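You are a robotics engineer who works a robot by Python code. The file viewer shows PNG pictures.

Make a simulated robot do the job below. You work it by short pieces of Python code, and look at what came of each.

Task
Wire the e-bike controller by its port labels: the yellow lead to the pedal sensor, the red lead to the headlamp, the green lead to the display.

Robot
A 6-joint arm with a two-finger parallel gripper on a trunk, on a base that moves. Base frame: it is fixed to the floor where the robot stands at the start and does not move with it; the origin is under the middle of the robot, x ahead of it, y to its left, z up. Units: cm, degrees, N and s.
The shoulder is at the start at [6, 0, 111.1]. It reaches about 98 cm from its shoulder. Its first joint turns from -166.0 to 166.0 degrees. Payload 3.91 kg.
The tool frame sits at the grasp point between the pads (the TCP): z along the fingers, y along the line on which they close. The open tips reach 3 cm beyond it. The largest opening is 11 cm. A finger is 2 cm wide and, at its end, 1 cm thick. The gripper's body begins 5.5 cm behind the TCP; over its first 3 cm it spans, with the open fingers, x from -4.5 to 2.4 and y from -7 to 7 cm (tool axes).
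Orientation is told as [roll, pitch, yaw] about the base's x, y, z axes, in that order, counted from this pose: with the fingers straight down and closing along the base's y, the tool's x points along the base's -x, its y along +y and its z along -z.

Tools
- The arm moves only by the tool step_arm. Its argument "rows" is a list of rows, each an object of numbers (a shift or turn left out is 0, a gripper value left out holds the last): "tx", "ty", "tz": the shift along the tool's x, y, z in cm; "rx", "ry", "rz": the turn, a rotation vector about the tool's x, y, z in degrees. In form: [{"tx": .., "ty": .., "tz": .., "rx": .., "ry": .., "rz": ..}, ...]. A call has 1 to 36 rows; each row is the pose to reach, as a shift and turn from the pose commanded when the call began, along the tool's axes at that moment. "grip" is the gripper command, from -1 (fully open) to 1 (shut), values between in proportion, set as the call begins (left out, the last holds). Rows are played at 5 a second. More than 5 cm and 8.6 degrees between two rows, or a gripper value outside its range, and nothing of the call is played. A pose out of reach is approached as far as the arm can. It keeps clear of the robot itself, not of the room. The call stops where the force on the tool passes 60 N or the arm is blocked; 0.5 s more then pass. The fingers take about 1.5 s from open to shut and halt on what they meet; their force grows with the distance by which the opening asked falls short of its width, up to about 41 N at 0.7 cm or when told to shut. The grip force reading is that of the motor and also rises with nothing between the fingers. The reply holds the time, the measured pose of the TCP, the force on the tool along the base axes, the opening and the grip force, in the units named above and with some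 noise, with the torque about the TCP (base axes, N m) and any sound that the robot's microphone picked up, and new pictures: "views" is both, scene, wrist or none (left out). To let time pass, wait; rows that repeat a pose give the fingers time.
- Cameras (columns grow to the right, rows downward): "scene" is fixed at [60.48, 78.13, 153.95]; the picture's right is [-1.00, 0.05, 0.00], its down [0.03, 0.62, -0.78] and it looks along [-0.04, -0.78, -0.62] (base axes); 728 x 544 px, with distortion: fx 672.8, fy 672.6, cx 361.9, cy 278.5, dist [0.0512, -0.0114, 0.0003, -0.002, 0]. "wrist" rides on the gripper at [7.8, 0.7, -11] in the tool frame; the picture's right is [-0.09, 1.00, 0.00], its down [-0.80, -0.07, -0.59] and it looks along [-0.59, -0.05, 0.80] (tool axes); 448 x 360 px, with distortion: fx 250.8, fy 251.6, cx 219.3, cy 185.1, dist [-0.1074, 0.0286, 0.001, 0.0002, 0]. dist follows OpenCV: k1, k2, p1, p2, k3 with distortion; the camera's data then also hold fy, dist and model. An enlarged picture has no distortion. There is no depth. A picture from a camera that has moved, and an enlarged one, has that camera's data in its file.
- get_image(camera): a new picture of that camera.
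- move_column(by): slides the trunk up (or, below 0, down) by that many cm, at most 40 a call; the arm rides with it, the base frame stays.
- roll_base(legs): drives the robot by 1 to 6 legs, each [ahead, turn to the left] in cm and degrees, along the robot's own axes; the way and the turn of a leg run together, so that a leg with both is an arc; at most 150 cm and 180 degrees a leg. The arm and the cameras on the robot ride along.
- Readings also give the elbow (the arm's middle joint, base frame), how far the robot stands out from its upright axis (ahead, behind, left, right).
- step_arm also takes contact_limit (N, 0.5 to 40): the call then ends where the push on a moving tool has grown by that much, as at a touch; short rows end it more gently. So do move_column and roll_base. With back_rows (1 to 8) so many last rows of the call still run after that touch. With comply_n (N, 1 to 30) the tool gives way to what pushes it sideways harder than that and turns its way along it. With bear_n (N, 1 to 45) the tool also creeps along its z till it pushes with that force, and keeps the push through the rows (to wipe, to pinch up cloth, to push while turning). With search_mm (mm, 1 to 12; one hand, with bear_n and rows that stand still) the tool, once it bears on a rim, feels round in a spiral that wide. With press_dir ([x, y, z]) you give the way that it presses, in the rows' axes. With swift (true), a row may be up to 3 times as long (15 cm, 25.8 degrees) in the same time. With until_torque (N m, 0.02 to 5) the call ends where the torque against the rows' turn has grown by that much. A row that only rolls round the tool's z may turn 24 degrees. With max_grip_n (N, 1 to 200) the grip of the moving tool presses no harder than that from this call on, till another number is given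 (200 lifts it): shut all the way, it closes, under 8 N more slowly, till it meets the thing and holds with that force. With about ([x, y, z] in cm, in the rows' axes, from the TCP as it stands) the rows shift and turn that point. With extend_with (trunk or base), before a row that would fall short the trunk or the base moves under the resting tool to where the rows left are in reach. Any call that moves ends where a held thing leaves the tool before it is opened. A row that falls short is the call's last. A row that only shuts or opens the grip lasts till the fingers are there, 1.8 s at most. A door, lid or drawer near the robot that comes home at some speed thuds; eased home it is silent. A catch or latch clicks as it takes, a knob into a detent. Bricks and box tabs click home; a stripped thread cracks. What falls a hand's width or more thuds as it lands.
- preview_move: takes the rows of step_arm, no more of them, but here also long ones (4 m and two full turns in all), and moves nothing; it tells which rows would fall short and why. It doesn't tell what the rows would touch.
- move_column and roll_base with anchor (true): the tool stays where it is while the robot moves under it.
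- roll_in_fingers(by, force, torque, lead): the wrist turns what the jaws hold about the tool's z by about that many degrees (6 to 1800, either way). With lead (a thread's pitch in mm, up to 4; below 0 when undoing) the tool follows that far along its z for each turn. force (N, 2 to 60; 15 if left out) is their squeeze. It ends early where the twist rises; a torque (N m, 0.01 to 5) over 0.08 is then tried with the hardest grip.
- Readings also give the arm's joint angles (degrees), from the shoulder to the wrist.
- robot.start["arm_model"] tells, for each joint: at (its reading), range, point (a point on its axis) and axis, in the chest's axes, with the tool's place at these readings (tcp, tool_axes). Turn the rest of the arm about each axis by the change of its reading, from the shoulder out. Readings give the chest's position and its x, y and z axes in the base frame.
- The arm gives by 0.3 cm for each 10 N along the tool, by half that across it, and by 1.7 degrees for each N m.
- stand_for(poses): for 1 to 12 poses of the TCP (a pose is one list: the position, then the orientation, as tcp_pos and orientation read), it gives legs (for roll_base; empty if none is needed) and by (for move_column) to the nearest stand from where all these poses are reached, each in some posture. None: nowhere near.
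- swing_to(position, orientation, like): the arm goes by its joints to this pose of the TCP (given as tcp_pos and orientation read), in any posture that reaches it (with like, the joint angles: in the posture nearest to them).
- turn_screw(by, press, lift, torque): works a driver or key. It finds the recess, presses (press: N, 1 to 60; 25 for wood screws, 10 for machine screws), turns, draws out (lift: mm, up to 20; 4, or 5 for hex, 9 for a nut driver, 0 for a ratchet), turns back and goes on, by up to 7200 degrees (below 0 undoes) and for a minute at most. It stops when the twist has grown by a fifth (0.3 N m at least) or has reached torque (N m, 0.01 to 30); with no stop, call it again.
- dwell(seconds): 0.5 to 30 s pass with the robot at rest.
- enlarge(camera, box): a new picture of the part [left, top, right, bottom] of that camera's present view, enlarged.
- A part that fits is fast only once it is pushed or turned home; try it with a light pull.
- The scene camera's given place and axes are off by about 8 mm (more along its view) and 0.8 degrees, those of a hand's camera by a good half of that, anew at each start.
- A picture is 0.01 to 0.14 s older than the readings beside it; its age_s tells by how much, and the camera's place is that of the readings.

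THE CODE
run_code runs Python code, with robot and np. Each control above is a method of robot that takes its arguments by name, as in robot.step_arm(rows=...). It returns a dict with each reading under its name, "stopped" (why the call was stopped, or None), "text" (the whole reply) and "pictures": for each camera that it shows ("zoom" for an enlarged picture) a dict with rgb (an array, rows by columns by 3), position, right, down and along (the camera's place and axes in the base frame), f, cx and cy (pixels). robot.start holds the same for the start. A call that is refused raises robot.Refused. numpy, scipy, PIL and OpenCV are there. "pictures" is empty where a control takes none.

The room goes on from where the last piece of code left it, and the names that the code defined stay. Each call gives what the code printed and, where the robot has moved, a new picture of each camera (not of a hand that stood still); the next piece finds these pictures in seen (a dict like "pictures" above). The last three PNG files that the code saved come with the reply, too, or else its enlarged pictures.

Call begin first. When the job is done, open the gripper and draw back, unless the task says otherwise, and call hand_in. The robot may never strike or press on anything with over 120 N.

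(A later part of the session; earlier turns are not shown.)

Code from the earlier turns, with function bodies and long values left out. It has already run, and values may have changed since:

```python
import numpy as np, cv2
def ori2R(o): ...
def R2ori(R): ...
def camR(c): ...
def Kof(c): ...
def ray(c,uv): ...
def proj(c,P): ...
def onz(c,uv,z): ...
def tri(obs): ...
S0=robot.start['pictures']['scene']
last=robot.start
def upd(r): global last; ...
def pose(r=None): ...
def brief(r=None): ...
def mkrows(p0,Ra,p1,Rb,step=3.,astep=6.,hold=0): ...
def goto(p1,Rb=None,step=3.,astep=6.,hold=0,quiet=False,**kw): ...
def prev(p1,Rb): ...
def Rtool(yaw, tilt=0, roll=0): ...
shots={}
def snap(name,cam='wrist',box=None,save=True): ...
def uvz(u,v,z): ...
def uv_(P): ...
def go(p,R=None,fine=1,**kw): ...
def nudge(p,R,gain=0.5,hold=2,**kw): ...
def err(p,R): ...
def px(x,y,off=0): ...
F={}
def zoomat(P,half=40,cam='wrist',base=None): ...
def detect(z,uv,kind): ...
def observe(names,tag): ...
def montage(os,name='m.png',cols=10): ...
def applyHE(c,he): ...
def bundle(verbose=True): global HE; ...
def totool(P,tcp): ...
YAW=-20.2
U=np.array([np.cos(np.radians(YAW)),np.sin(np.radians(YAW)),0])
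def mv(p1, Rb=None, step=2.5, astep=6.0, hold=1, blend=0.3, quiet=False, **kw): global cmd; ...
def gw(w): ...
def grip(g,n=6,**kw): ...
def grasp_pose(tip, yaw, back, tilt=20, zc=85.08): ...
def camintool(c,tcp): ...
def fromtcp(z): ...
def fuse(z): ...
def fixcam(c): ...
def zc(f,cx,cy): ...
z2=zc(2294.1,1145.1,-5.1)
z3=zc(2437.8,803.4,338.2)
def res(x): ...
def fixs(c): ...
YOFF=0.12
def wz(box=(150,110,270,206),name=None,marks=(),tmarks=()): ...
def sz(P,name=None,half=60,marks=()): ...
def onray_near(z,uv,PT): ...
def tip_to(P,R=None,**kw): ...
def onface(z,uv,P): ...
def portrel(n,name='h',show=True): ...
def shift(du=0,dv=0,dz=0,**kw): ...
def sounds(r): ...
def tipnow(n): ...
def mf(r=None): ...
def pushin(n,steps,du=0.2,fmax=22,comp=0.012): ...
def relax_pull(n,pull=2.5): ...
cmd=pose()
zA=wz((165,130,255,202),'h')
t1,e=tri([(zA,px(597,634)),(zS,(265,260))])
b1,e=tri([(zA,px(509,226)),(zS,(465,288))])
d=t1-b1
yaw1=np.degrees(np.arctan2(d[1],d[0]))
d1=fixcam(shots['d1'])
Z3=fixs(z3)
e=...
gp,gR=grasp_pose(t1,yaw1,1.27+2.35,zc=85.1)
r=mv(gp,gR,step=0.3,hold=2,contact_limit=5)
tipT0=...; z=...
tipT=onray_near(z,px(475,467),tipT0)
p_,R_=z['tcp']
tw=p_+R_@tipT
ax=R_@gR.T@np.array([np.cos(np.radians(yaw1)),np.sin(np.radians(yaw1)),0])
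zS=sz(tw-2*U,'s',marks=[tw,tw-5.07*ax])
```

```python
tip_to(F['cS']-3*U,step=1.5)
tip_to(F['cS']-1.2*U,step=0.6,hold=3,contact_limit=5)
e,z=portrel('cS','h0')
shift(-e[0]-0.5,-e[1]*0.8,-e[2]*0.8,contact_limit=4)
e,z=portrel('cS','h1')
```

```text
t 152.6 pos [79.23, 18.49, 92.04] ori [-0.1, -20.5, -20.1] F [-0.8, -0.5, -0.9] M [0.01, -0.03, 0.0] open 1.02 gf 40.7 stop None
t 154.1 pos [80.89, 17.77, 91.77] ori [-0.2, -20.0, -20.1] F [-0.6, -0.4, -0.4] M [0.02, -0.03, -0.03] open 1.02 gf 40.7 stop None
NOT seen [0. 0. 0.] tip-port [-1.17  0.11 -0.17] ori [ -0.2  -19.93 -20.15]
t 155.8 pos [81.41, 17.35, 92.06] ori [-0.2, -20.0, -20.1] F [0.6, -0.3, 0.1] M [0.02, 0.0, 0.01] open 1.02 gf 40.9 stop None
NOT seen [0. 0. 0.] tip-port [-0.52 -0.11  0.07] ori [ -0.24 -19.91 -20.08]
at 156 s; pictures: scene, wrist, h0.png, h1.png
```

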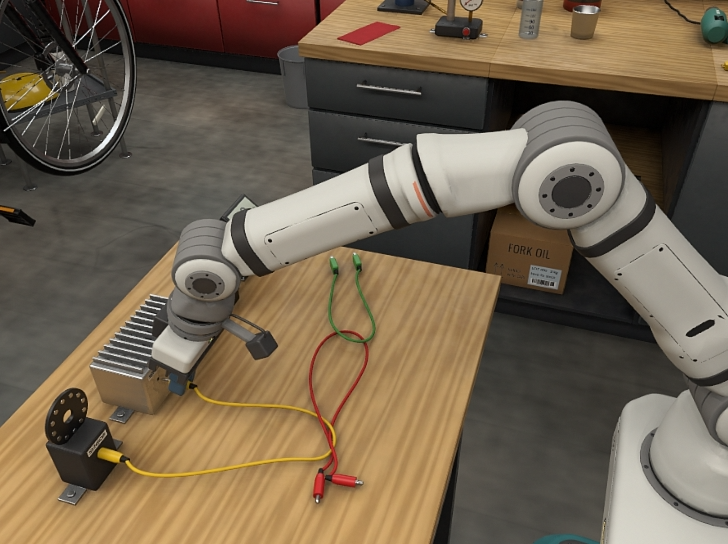

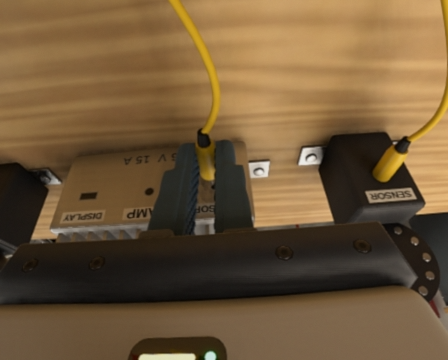

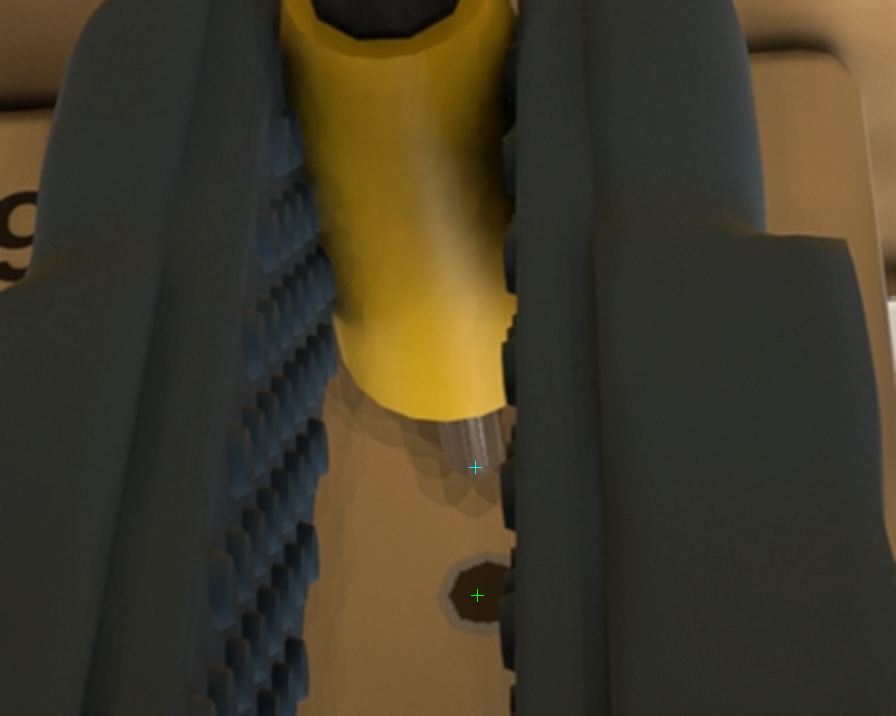

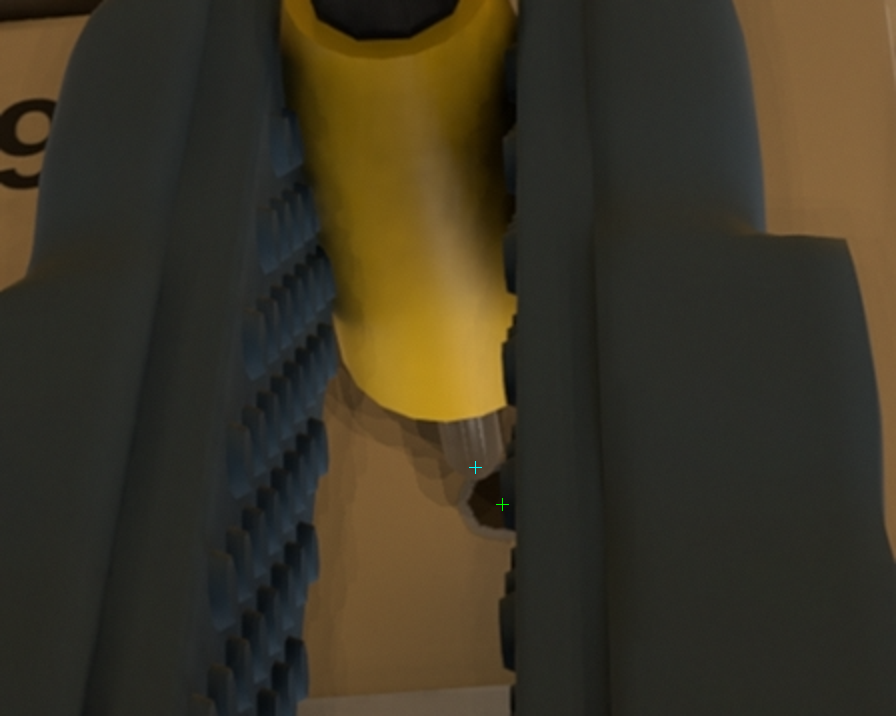

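```python
shift(0.2,0.09,-0.08,contact_limit=4)
e,z=portrel('cS','h0')
r=shift(0.9,0,0,step=0.1,contact_limit=6);print(mf(),sounds(r))
e,z=portrel('cS','h1')
```

```text
t 157.2 pos [81.61, 17.37, 92.08] ori [-0.2, -20.0, -20.1] F [0.5, 0.1, 0.3] M [0.04, 0.0, -0.06] open 1.02 gf 40.9 stop None
NOT seen [0. 0. 0.] tip-port [-0.36 -0.1   0.06] ori [ -0.25 -19.95 -20.1 ]
t 160.2 pos [82.38, 17.1, 92.02] ori [-0.2, -19.9, -19.9] F [-3.0, 2.1, 3.3] M [0.02, -0.03, 0.02] open 1.02 gf 41.0 stop None
[-3.7   0.43  2.73] []
seen [-0.    0.24 -0.28] tip-port [ 0.55 -0.27  0.31] ori [ -0.22 -19.88 -19.96]
at 161 s; pictures: scene, wrist, h0.png, h1.png
```

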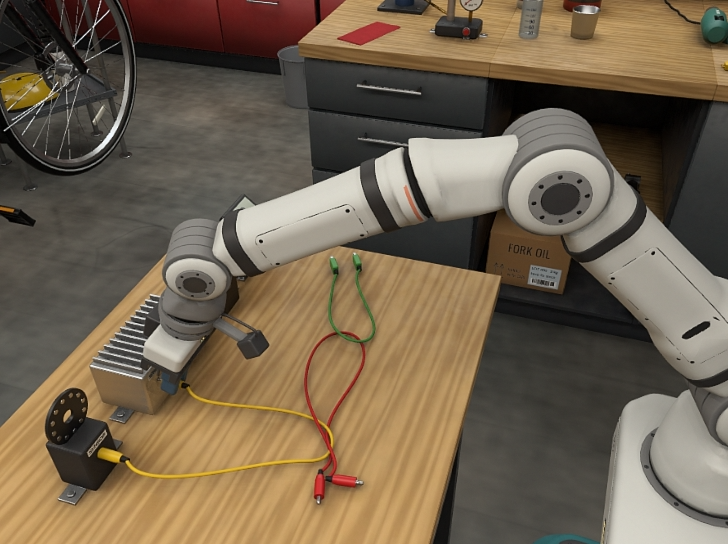

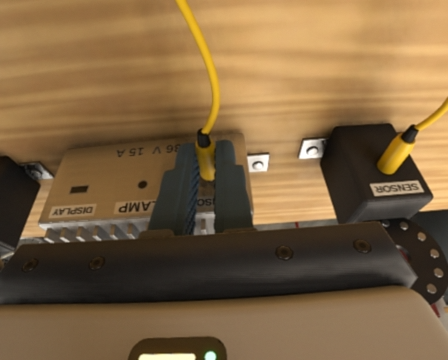

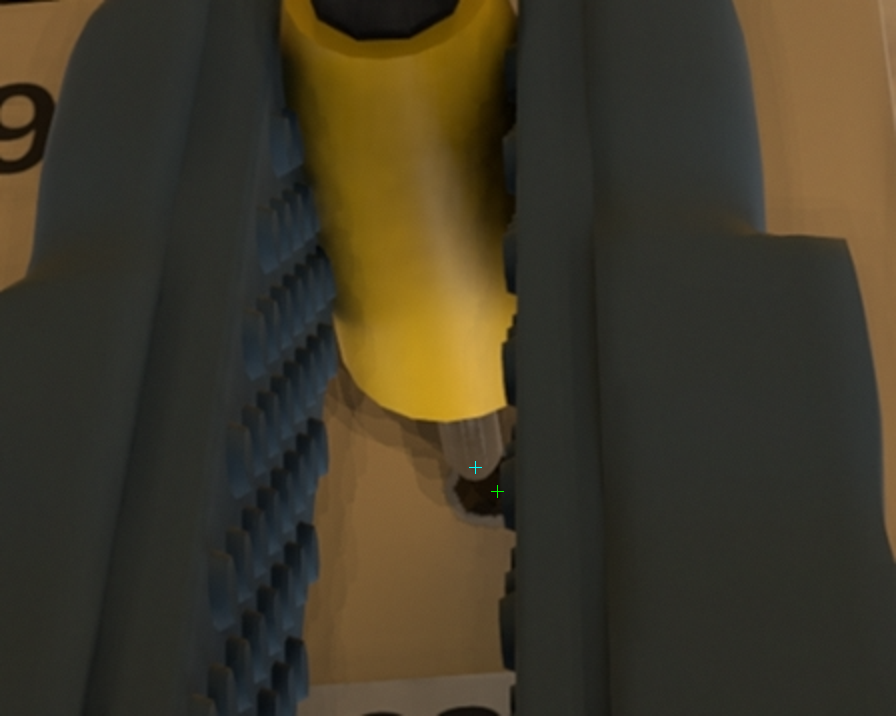

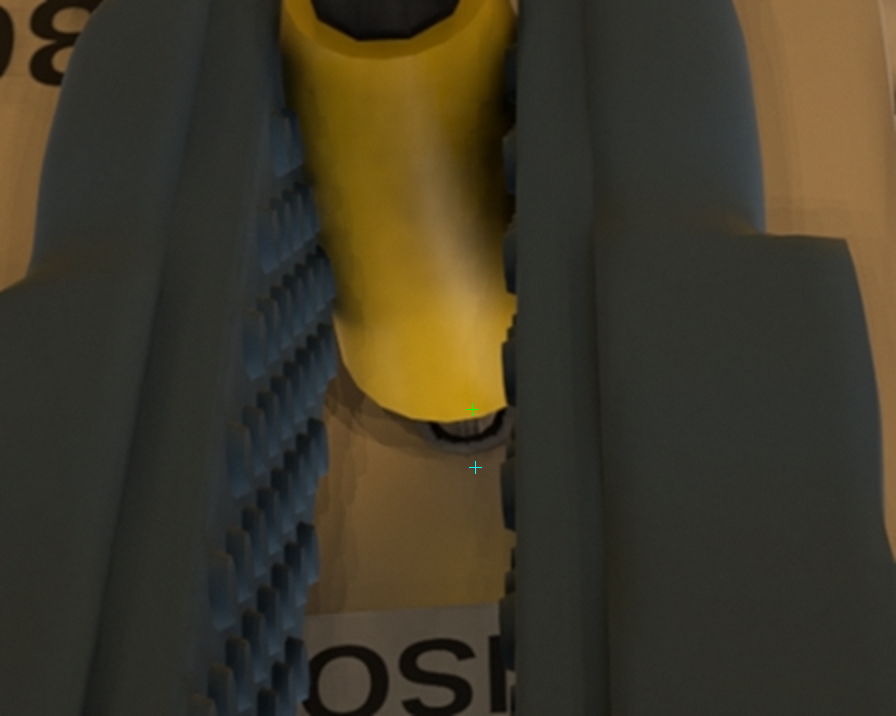

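```python
pushin('cS',9,fmax=15)
e,z=portrel('cS','h1')
```

```text
tip [ 0.58 -0.03  0.04] F [-3.17  1.33  0.49] M [0.06, 0.03, 0.08] []
tip [0.76 0.01 0.05] F [-5.71  0.75  0.13] M [0.07, 0.08, 0.06] []
tip [0.84 0.03 0.08] F [-9.44  0.7   0.15] M [0.11, 0.2, 0.03] []
tip [0.88 0.03 0.07] F [-10.57  -0.32   2.18] M [0.05, 0.19, -0.02] []
tip [1.19 0.1  0.05] F [-8.69 -1.82  0.69] M [0.0, 0.18, -0.05] ['heard: snap']
tip [ 1.28 -0.07  0.05] F [-8.58 -3.02  0.37] M [0.03, 0.22, -0.09] []
tip [ 1.32 -0.07  0.04] F [-13.75  -1.41   0.57] M [0.04, 0.28, -0.05] []
tip [ 1.39  0.09 -0.04] F [-19.56  -0.44   0.2 ] M [0.14, 0.38, 0.03] []
NOT seen [0. 0. 0.] tip-port [1.35 0.01 0.01] ori [ -0.3  -18.72 -20.01]
at 171 s; pictures: scene, wrist, h1.png
```

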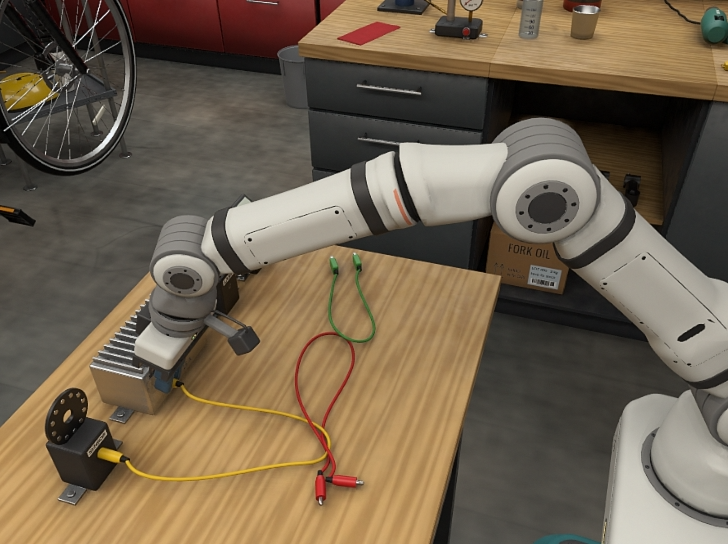

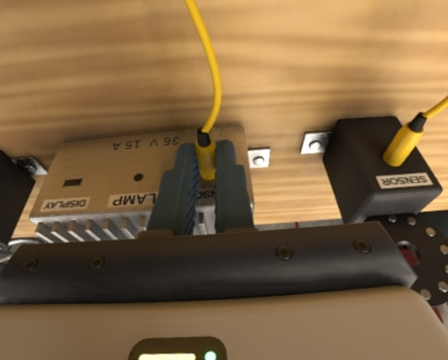

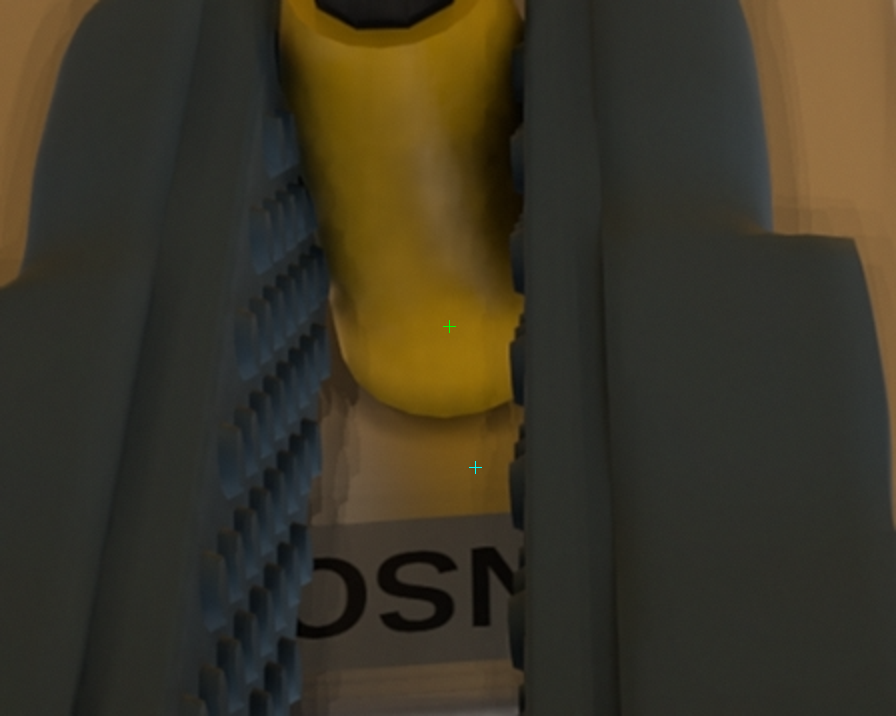

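```python
relax_pull('cS',pull=1.5)
def release():
    global cmd
    f=mf();shift(0.03*(f[0]+1.5),0,0,hold=3,quiet=True);print(mf())
    r=grip(gw(3.2),5);print(sounds(r))
    cmd=pose()
    mv(cmd[0]-cmd[1][:,2]*3.5,step=1,contact_limit=6)
    mv(cmd[0]+uvz(-4,0,4))
release()
g0=onz(fixs(S0),(333,485),85.7);print(g0,uv_(g0))
mv(uvz(52,50,102),Rtool(YAW,-10),hold=3,grip=gw(7))
s_=sz(F['cS']-2*U,'s')
print(last['joint angles'])
```

```text
tip [ 1.4   0.09 -0.03] F [-16.31  -0.68  -1.32] []
tip [ 1.4   0.09 -0.04] F [-11.85   0.66   0.56] []
tip [ 1.4   0.09 -0.03] F [-6.67  0.58 -0.59] []
tip [ 1.39  0.09 -0.03] F [-3.6   1.32  0.78] []
tip [ 1.4   0.07 -0.01] F [-2.15  0.93  0.85] []
tip [ 1.4   0.09 -0.02] F [-0.99  2.23 -0.9 ] []
tip [1.38 0.01 0.03] F [2.14 0.85 0.5 ] []
[0.14 0.06 1.11]
t 179.6 pos [83.41, 16.97, 92.09] ori [-0.1, -19.9, -20.1] F [-0.3, 0.0, 1.0] M [-0.01, 0.01, 0.01] open 3.2 gf 0.1 stop None
[]
t 181.5 pos [82.12, 17.22, 95.29] ori [-0.1, -19.9, -20.1] F [0.4, 1.0, -0.1] M [0.02, 0.01, 0.05] open 3.2 gf 0.0 stop None
t 182.6 pos [78.45, 18.61, 99.36] ori [-0.1, -19.9, -20.1] F [-0.2, 0.0, -0.3] M [0.0, 0.03, -0.03] open 3.2 gf 0.1 stop None
[62.93 30.83 85.7 ] [48.41 50.66 85.7 ]
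t 184.6 pos [66.17, 28.87, 102.0] ori [0.0, 10.0, -20.2] F [0.4, -0.2, 0.4] M [0.01, 0.01, 0.0] open 6.99 gf 0.0 stop None
[-26.8, 24.3, 0.0, 80.6, 4.1, 84.3, 23.1]
at 185 s; pictures: scene, wrist, s.png
```

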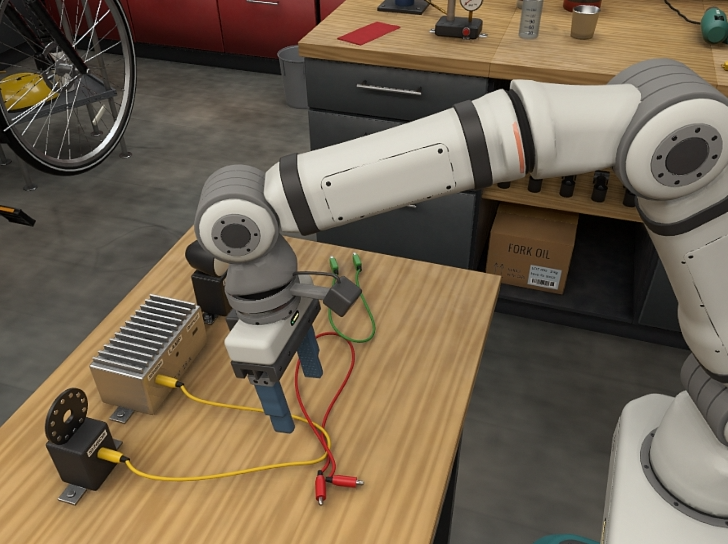

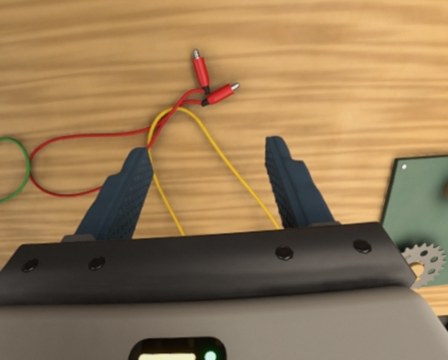

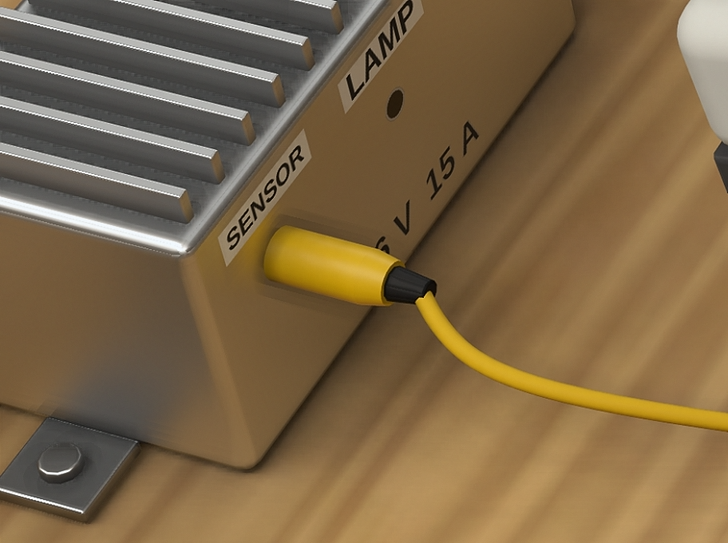

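```python
zA=wz((135,40,255,136),'h')
zB=wz((135,85,215,149),'h1')
zS=sz(onz(fixs(S0),(330,460),85.5),'s',half=65)
```

```text
at 185 s; pictures: h.png, h1.png, s.png
```

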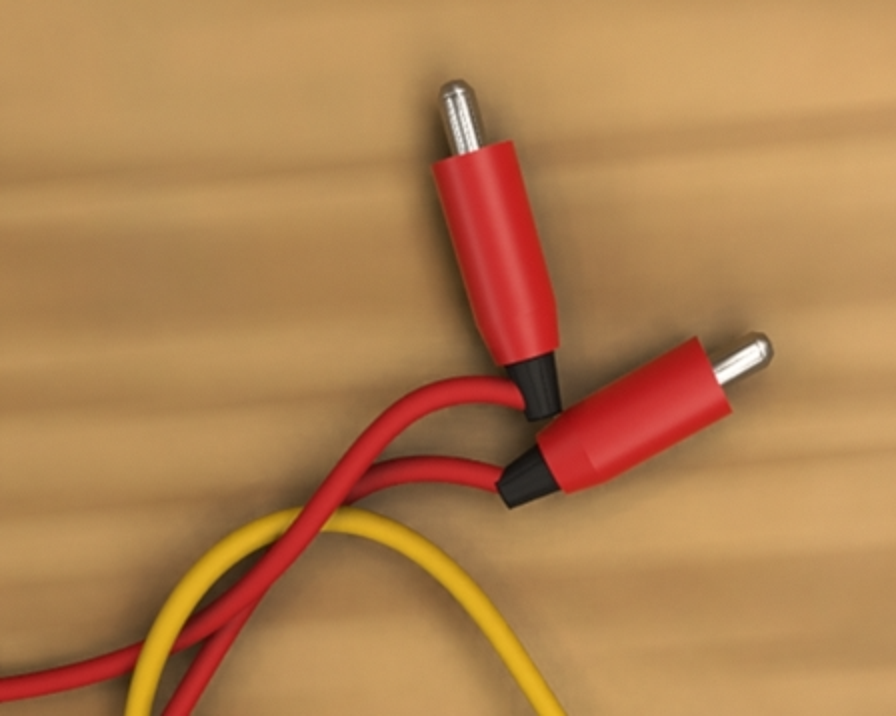

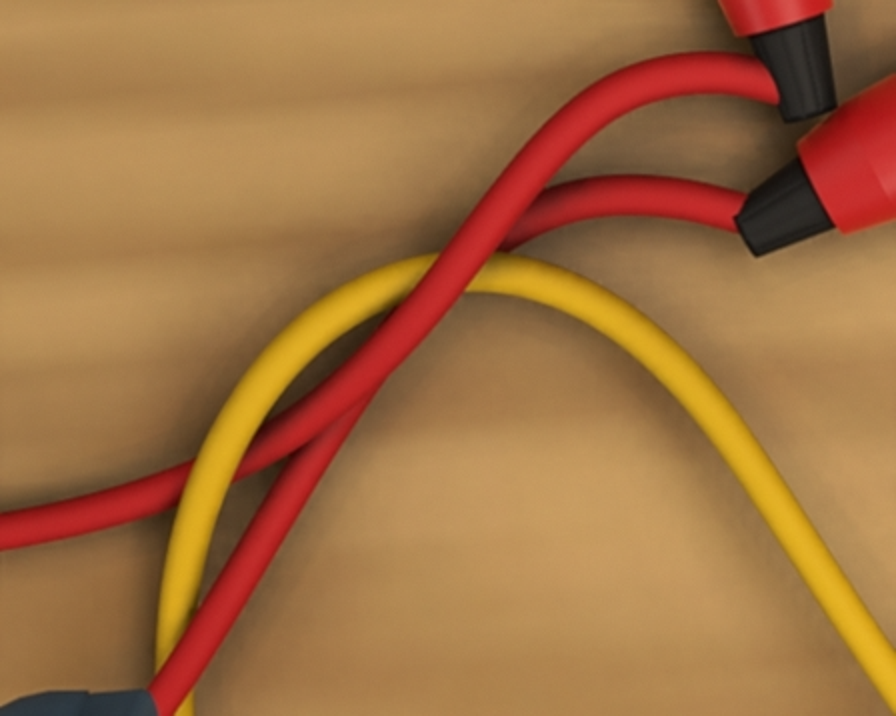

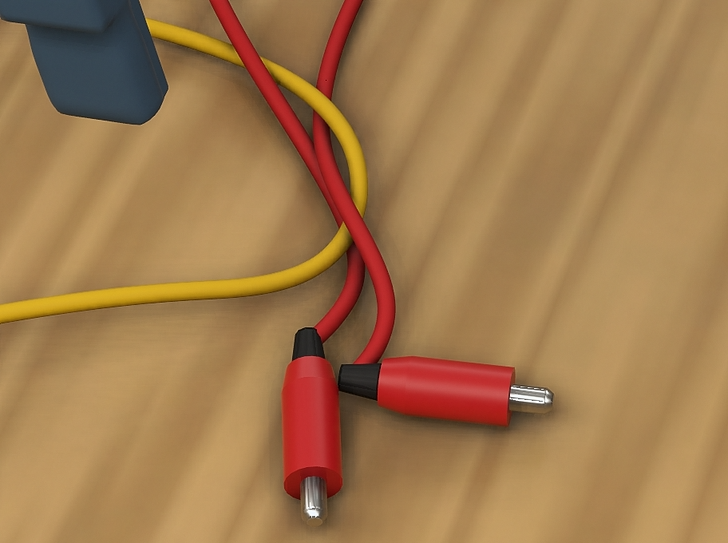

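```python
g0=onz(fixs(S0),(335,335),85.2);print(g0,uv_(g0))
mv(uvz(54,22,102),Rtool(YAW,-10),hold=3,grip=gw(9))
upd(robot.dwell(seconds=0.5))
base=fixcam(snap('f1',save=False));u,v=proj(base,g0)[0];print(u,v)
zA=wz((u-70,max(0,v-56),u+70,max(0,v-56)+112),'h')
zS=sz(g0,'s',half=65)
```

```text
[62.53  4.3  85.2 ] [57.2  25.63 85.2 ]
t 187.7 pos [58.25, 2.01, 101.78] ori [0.1, 10.0, -20.2] F [0.5, -0.2, -0.1] M [0.01, 0.0, 0.0] open 9.02 gf 0.0 stop None
245.97521994491336 143.9179673599423
at 188 s; pictures: scene, wrist, h.png, s.png
```

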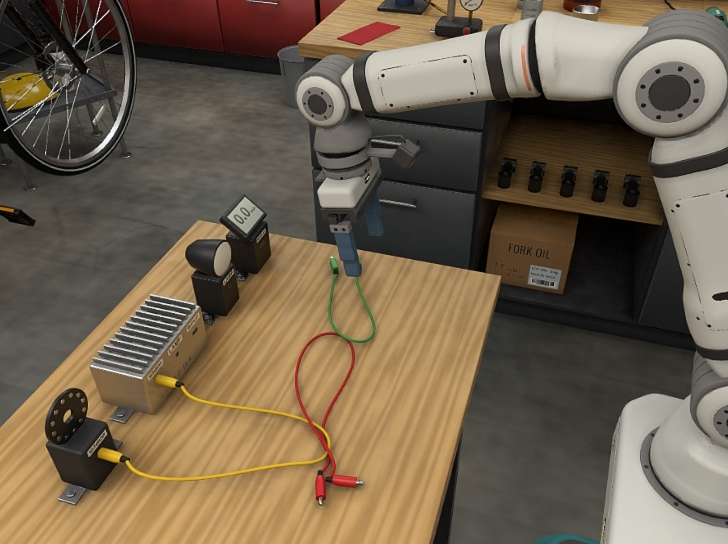

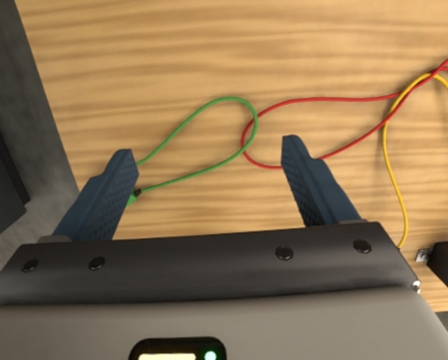

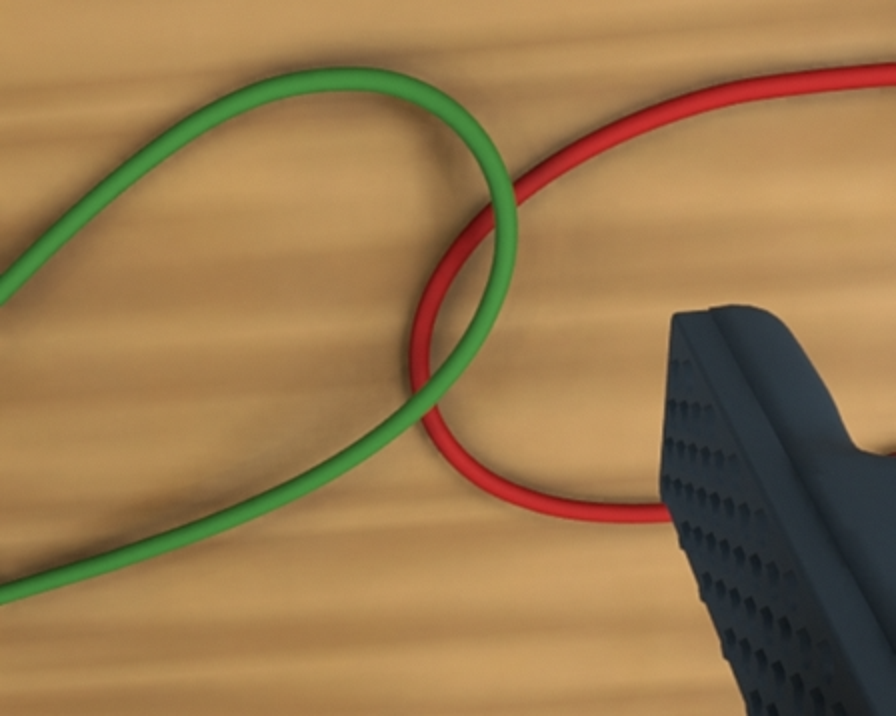

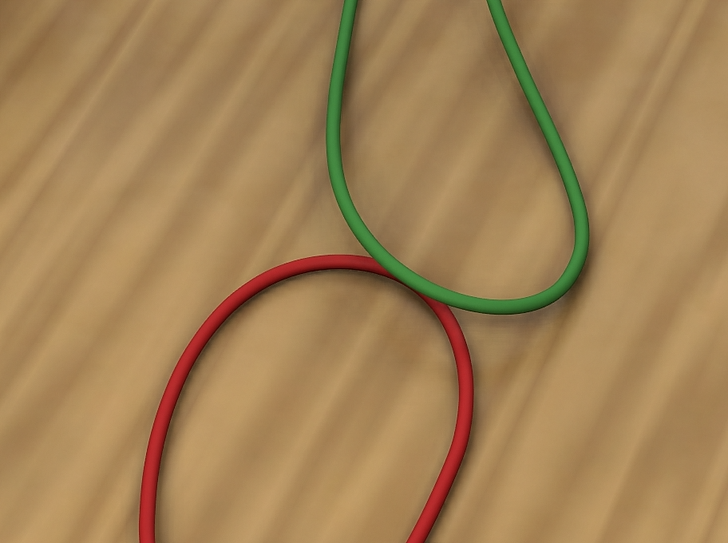

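```python
pa=onz(zA,px(540,506),85.18);pb=onz(zA,px(640,514),85.18);pc=onz(zA,px(590,513),85.18)
d=pb-pa;yw=np.degrees(np.arctan2(d[1],d[0]));print(uv_(pc),yw)
gR=Rtool(yw,0);gp=np.array([pc[0],pc[1],88.05])-gR@np.array([0,YOFF,0])
mv(gp+[0,0,10],gR,grip=gw(2.5))
mv(gp+[0,0,1.5],gR,hold=3)
z=wz((140,90,280,202),'h',marks=[pa,pb,pc],tmarks=[(1,YOFF+1.25,3),(1,YOFF-1.25,3),(0,YOFF,4.3)])
print(last['joint angles'])
```

```text
[60.4  28.41 85.18] 60.17960971307601
t 191.7 pos [66.45, 5.76, 97.96] ori [0.0, 0.1, 60.1] F [-0.4, -0.6, -0.4] M [-0.01, 0.0, 0.0] open 2.54 gf 0.1 stop None
t 193.1 pos [66.72, 5.63, 89.21] ori [0.0, 0.1, 60.1] F [-0.3, -0.2, 0.7] M [0.01, -0.01, 0.01] open 2.54 gf 0.1 stop None
[-4.2, 29.9, 0.0, 91.4, -0.2, 58.6, -79.0]
at 193 s; pictures: scene, wrist, h.png
```

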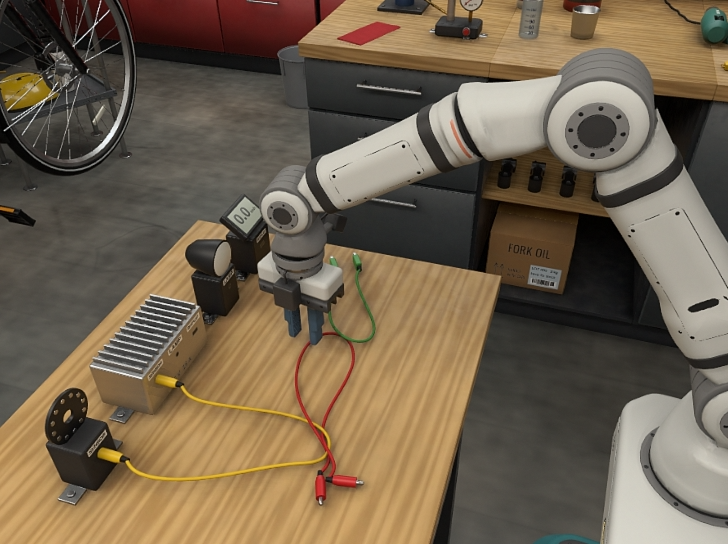

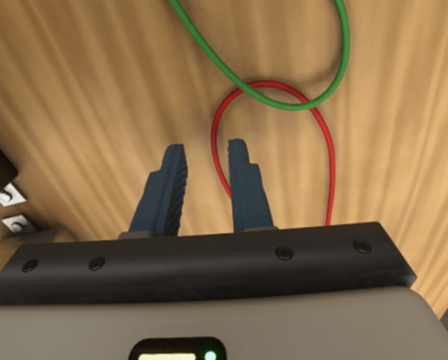

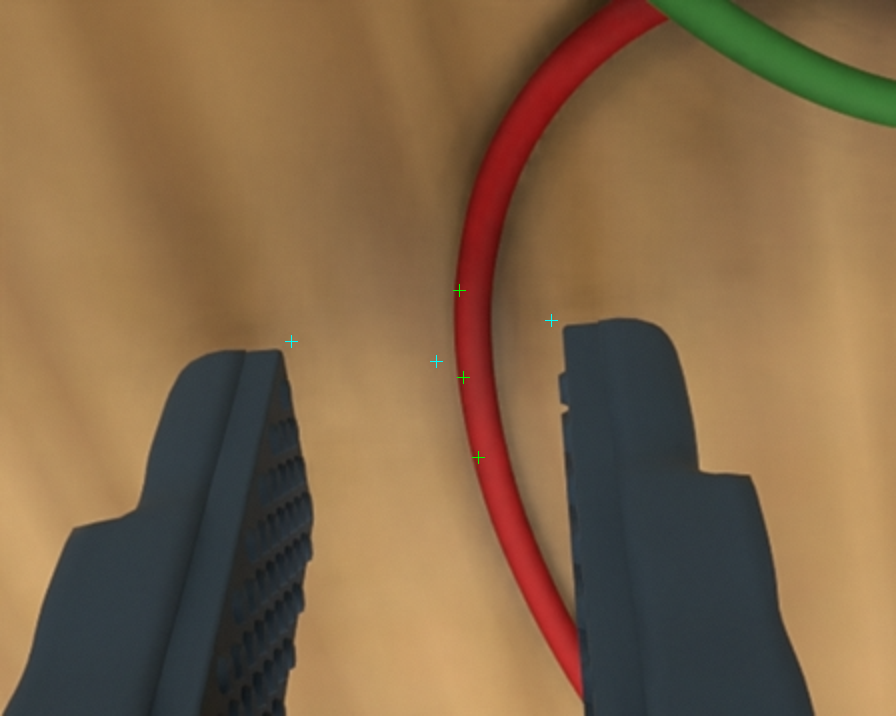

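```python
r=mv(gp+gR@np.array([0,0.2,0])-[0,0,0.4],gR,step=0.1,contact_limit=3)
grip(1,8,max_grip_n=20)
mv(cmd[0]+uvz(0,2.0,1.0),step=0.5,contact_limit=4)
mv(cmd[0]+uvz(-2,1.5,9),step=1.5,contact_limit=4)
```

```text
t 197.5 pos [66.28, 5.84, 87.97] ori [0.1, 0.1, 60.1] F [-0.1, 0.5, 1.3] M [0.01, 0.01, -0.02] open 2.5 gf 0.0 stop stopped in row 20: the force on the tool changed by as much as was asked; the commanded pose now lies on the row's line, as far along as the tool got
t 200.3 pos [66.32, 5.84, 87.97] ori [0.1, 0.1, 60.1] F [-0.8, 0.2, 0.7] M [-0.02, 0.02, 0.01] open 0.28 gf 22.2 stop None
t 201.8 pos [67.22, 7.63, 88.99] ori [0.1, 0.1, 60.1] F [0.6, -0.7, -0.1] M [0.02, 0.0, 0.02] open 0.28 gf 22.1 stop None
t 205.9 pos [65.67, 9.68, 98.06] ori [0.1, 0.1, 60.1] F [0.1, 0.1, -0.2] M [0.03, 0.0, -0.01] open 0.28 gf 22.5 stop None
at 206 s; pictures: scene, wrist
```

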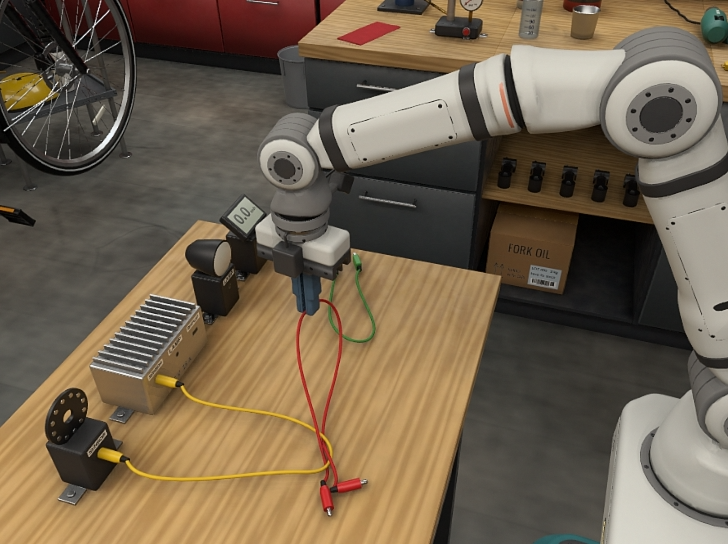

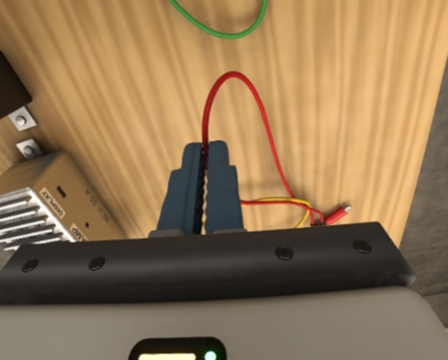

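```python
print(uv_(cmd[0]))
r=mv(uvz(50,26,105),step=0.8,hold=3,contact_limit=3);print(mf())
zS=sz(uvz(51,42,88),'s',half=90)
```

```text
[58.27 31.84 98.  ]
t 211.7 pos [55.81, 7.1, 105.13] ori [0.1, 0.1, 60.1] F [0.4, -0.1, -0.2] M [0.01, 0.02, 0.0] open 0.28 gf 21.9 stop None
[ 0.09 -0.   -0.17]
at 212 s; pictures: scene, wrist, s.png
```

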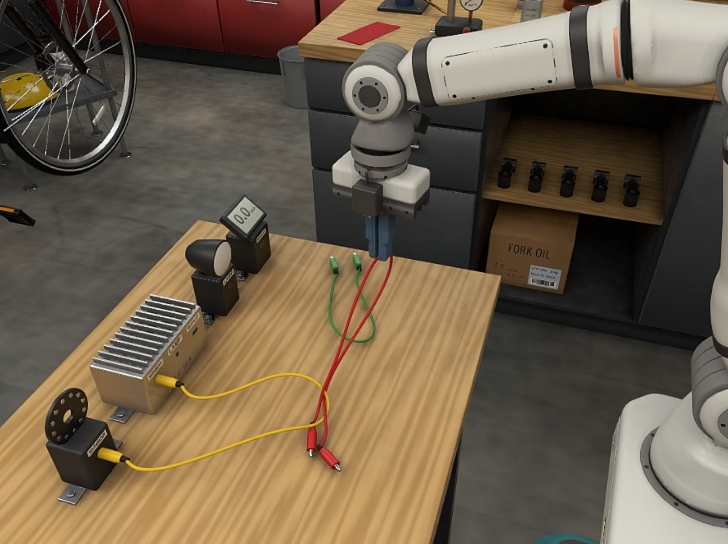

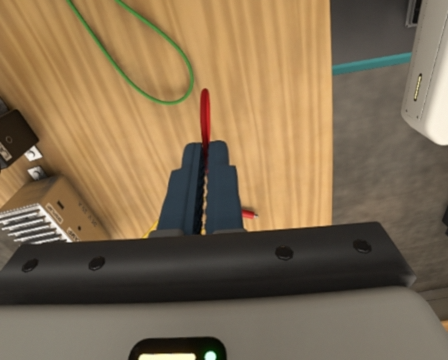

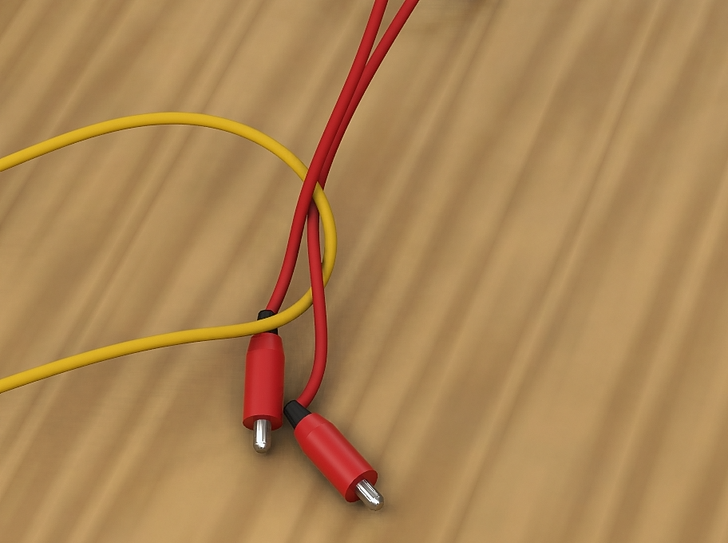

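```python
r=mv(uvz(47,23,112),step=0.8,hold=3,contact_limit=3);print(mf())
zS=sz(uvz(51,40,92),'s',half=90)
```

```text
t 215.7 pos [51.95, 5.59, 111.74] ori [0.1, 0.1, 60.1] F [-0.2, 0.6, -0.1] M [0.04, -0.02, -0.01] open 0.28 gf 21.7 stop None
[ 0.05  0.06 -0.36]
at 216 s; pictures: scene, wrist, s.png
```

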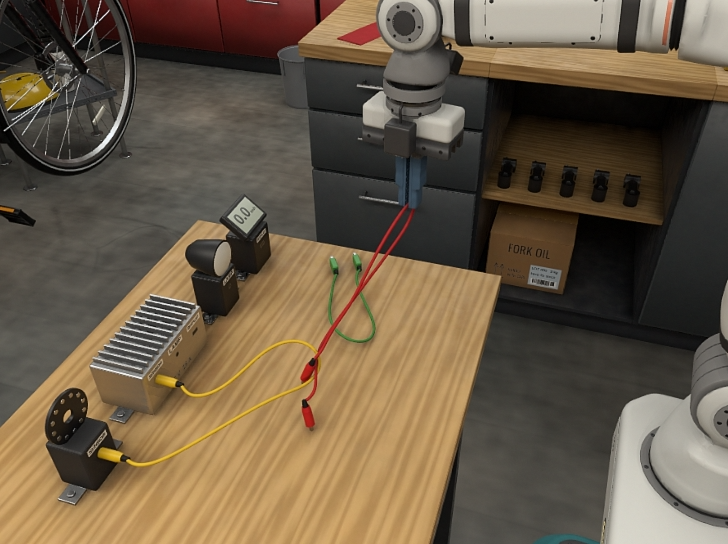

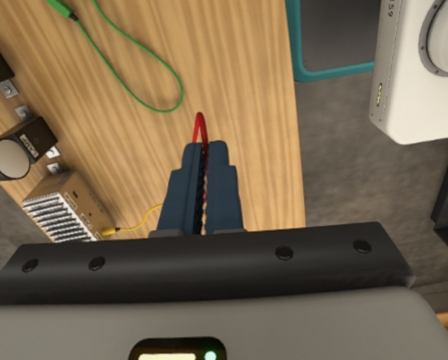

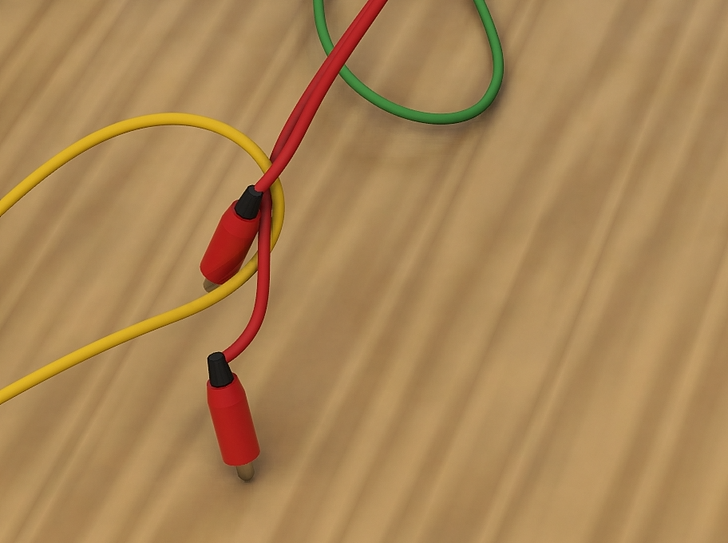

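```python
r=mv(uvz(46,17,116),step=0.8,hold=3,contact_limit=3);print(mf())
zS=sz(uvz(51,34,94),'s',half=90)
```

```text
t 220.5 pos [49.16, 0.27, 115.81] ori [0.1, 0.0, 60.1] F [1.5, 0.2, -0.5] M [0.02, -0.02, 0.01] open 0.28 gf 22.5 stop None
[ 0.62  1.08 -0.87]
at 221 s; pictures: scene, wrist, s.png
```

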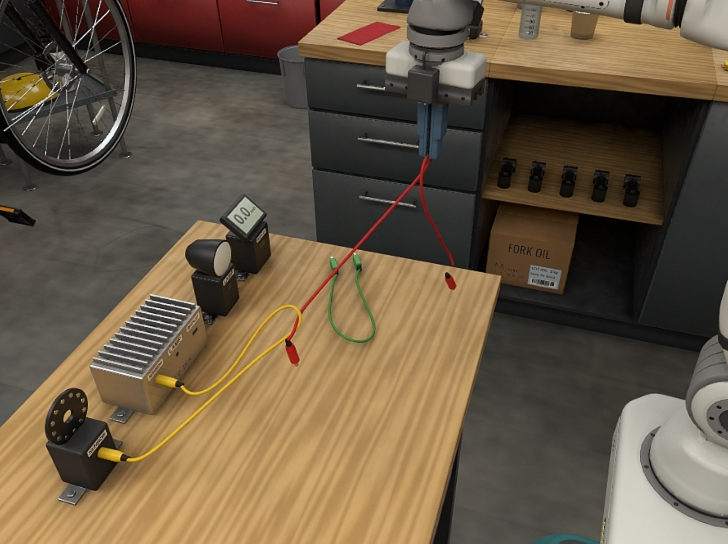

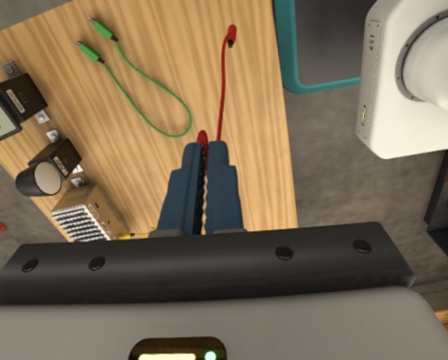

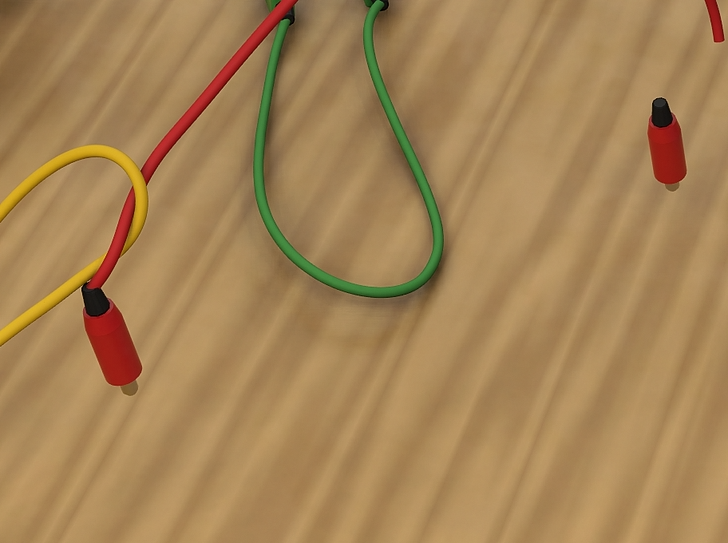

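```python
r=upd(robot.dwell(seconds=3));print(mf(),sounds(r))
zS=sz(uvz(51,30,94),'s',half=110)
```

```text
[ 0.45  0.64 -0.82] []
at 227 s; pictures: scene, wrist, s.png
```

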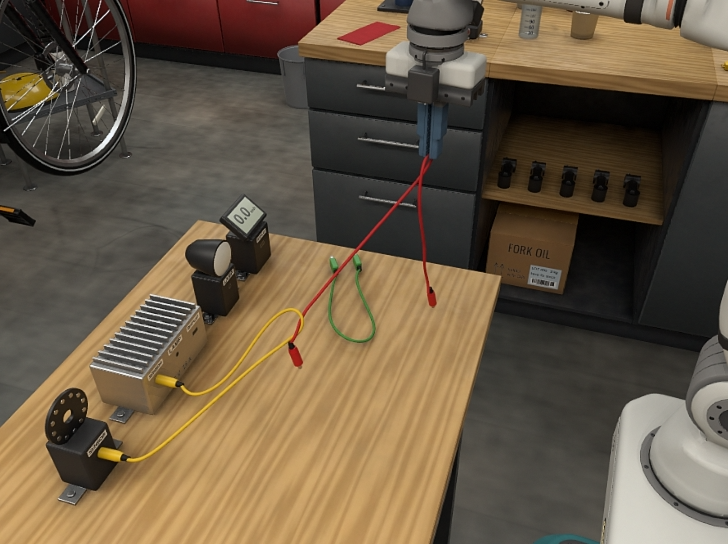

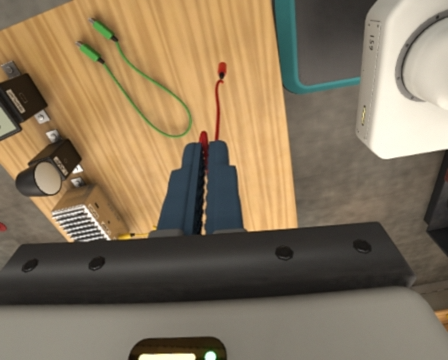

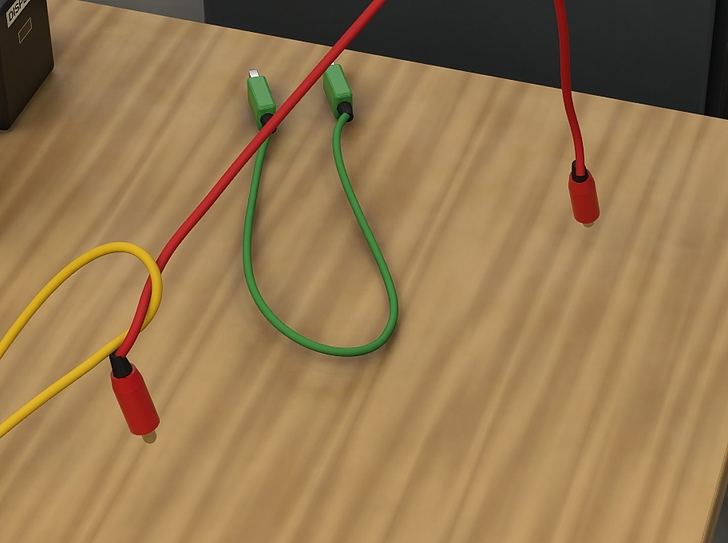

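```python
dirp=uvz(-0.45,-0.8,0.4);dirp/=np.linalg.norm(dirp)
for i in range(5):
    r=mv(cmd[0]+dirp*1.0,step=0.3,hold=4,contact_limit=2.5,blend=0,quiet=True);f=mf();print(uv_(pose()[0]),f,np.linalg.norm(f),sounds(r))
    if r['stopped'] or np.linalg.norm(f)>3: break
zS=sz(uvz(53,34,96),'s',half=70)
```

```text
[ 45.51  16.38 116.35] [ 0.75  0.96 -1.03] 1.5910373974234546 []
[ 45.14  15.32 116.74] [ 0.82  1.46 -1.08] 1.9982242116439288 []
[ 44.83  14.6  117.17] [ 0.89  1.43 -0.86] 1.8892855792600547 []
[ 44.12  13.87 117.56] [-0.15 -0.25  0.01] 0.29223278392404917 []
[ 43.74  13.   117.89] [0.2  0.14 0.24] 0.3446737587922817 []
at 240 s; pictures: scene, wrist, s.png
```

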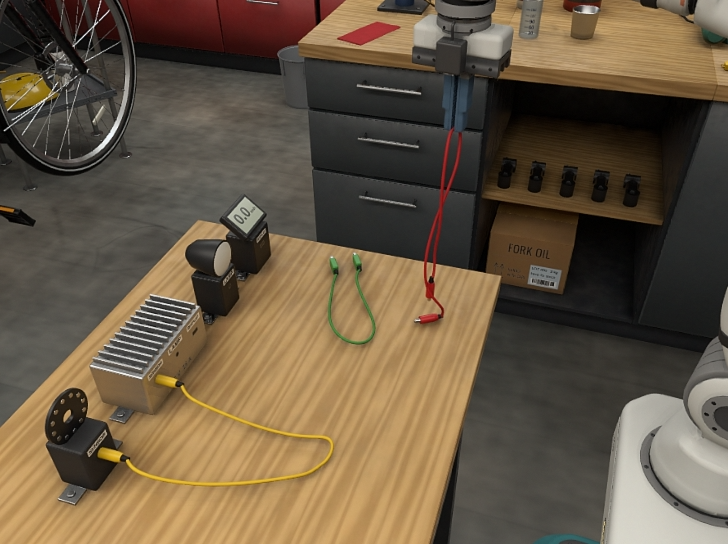

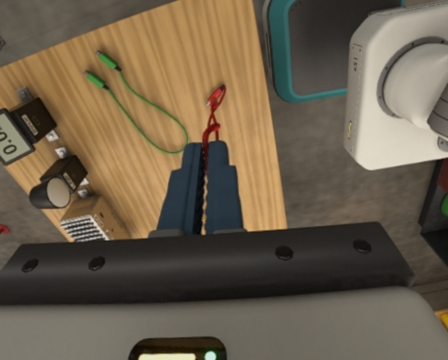

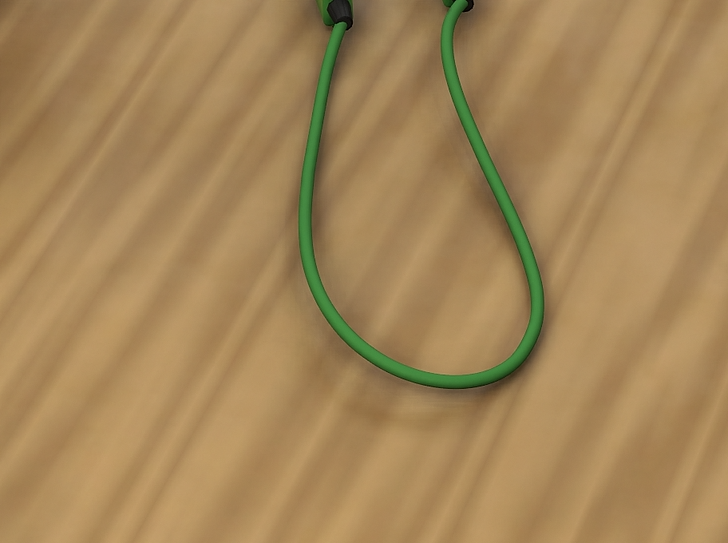

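```python
r=upd(robot.move_column(by=9));brief();cmd=pose()
prev(uvz(65,35,cmd[0][2]),cmd[1])
mv(uvz(48,33,cmd[0][2]),step=0.8,hold=0)
mv(uvz(65,35,cmd[0][2]),step=0.6,hold=4)
r=upd(robot.dwell(seconds=3))
```

```text
t 245.3 pos [45.56, -2.79, 127.01] ori [0.1, 0.1, 60.1] F [0.4, -0.9, -1.0] M [-0.02, 0.01, -0.04] open 0.28 gf 22.5 stop None
every row is in reach
t 251.0 pos [56.49, 14.4, 126.91] ori [0.1, 0.1, 60.1] F [0.3, 0.4, -0.1] M [0.0, 0.0, -0.02] open 0.28 gf 22.6 stop None
t 257.7 pos [73.02, 10.32, 127.09] ori [0.1, 0.1, 60.1] F [0.6, 0.6, 0.4] M [-0.01, 0.03, -0.03] open 0.28 gf 21.9 stop None
at 261 s; pictures: scene, wrist
```

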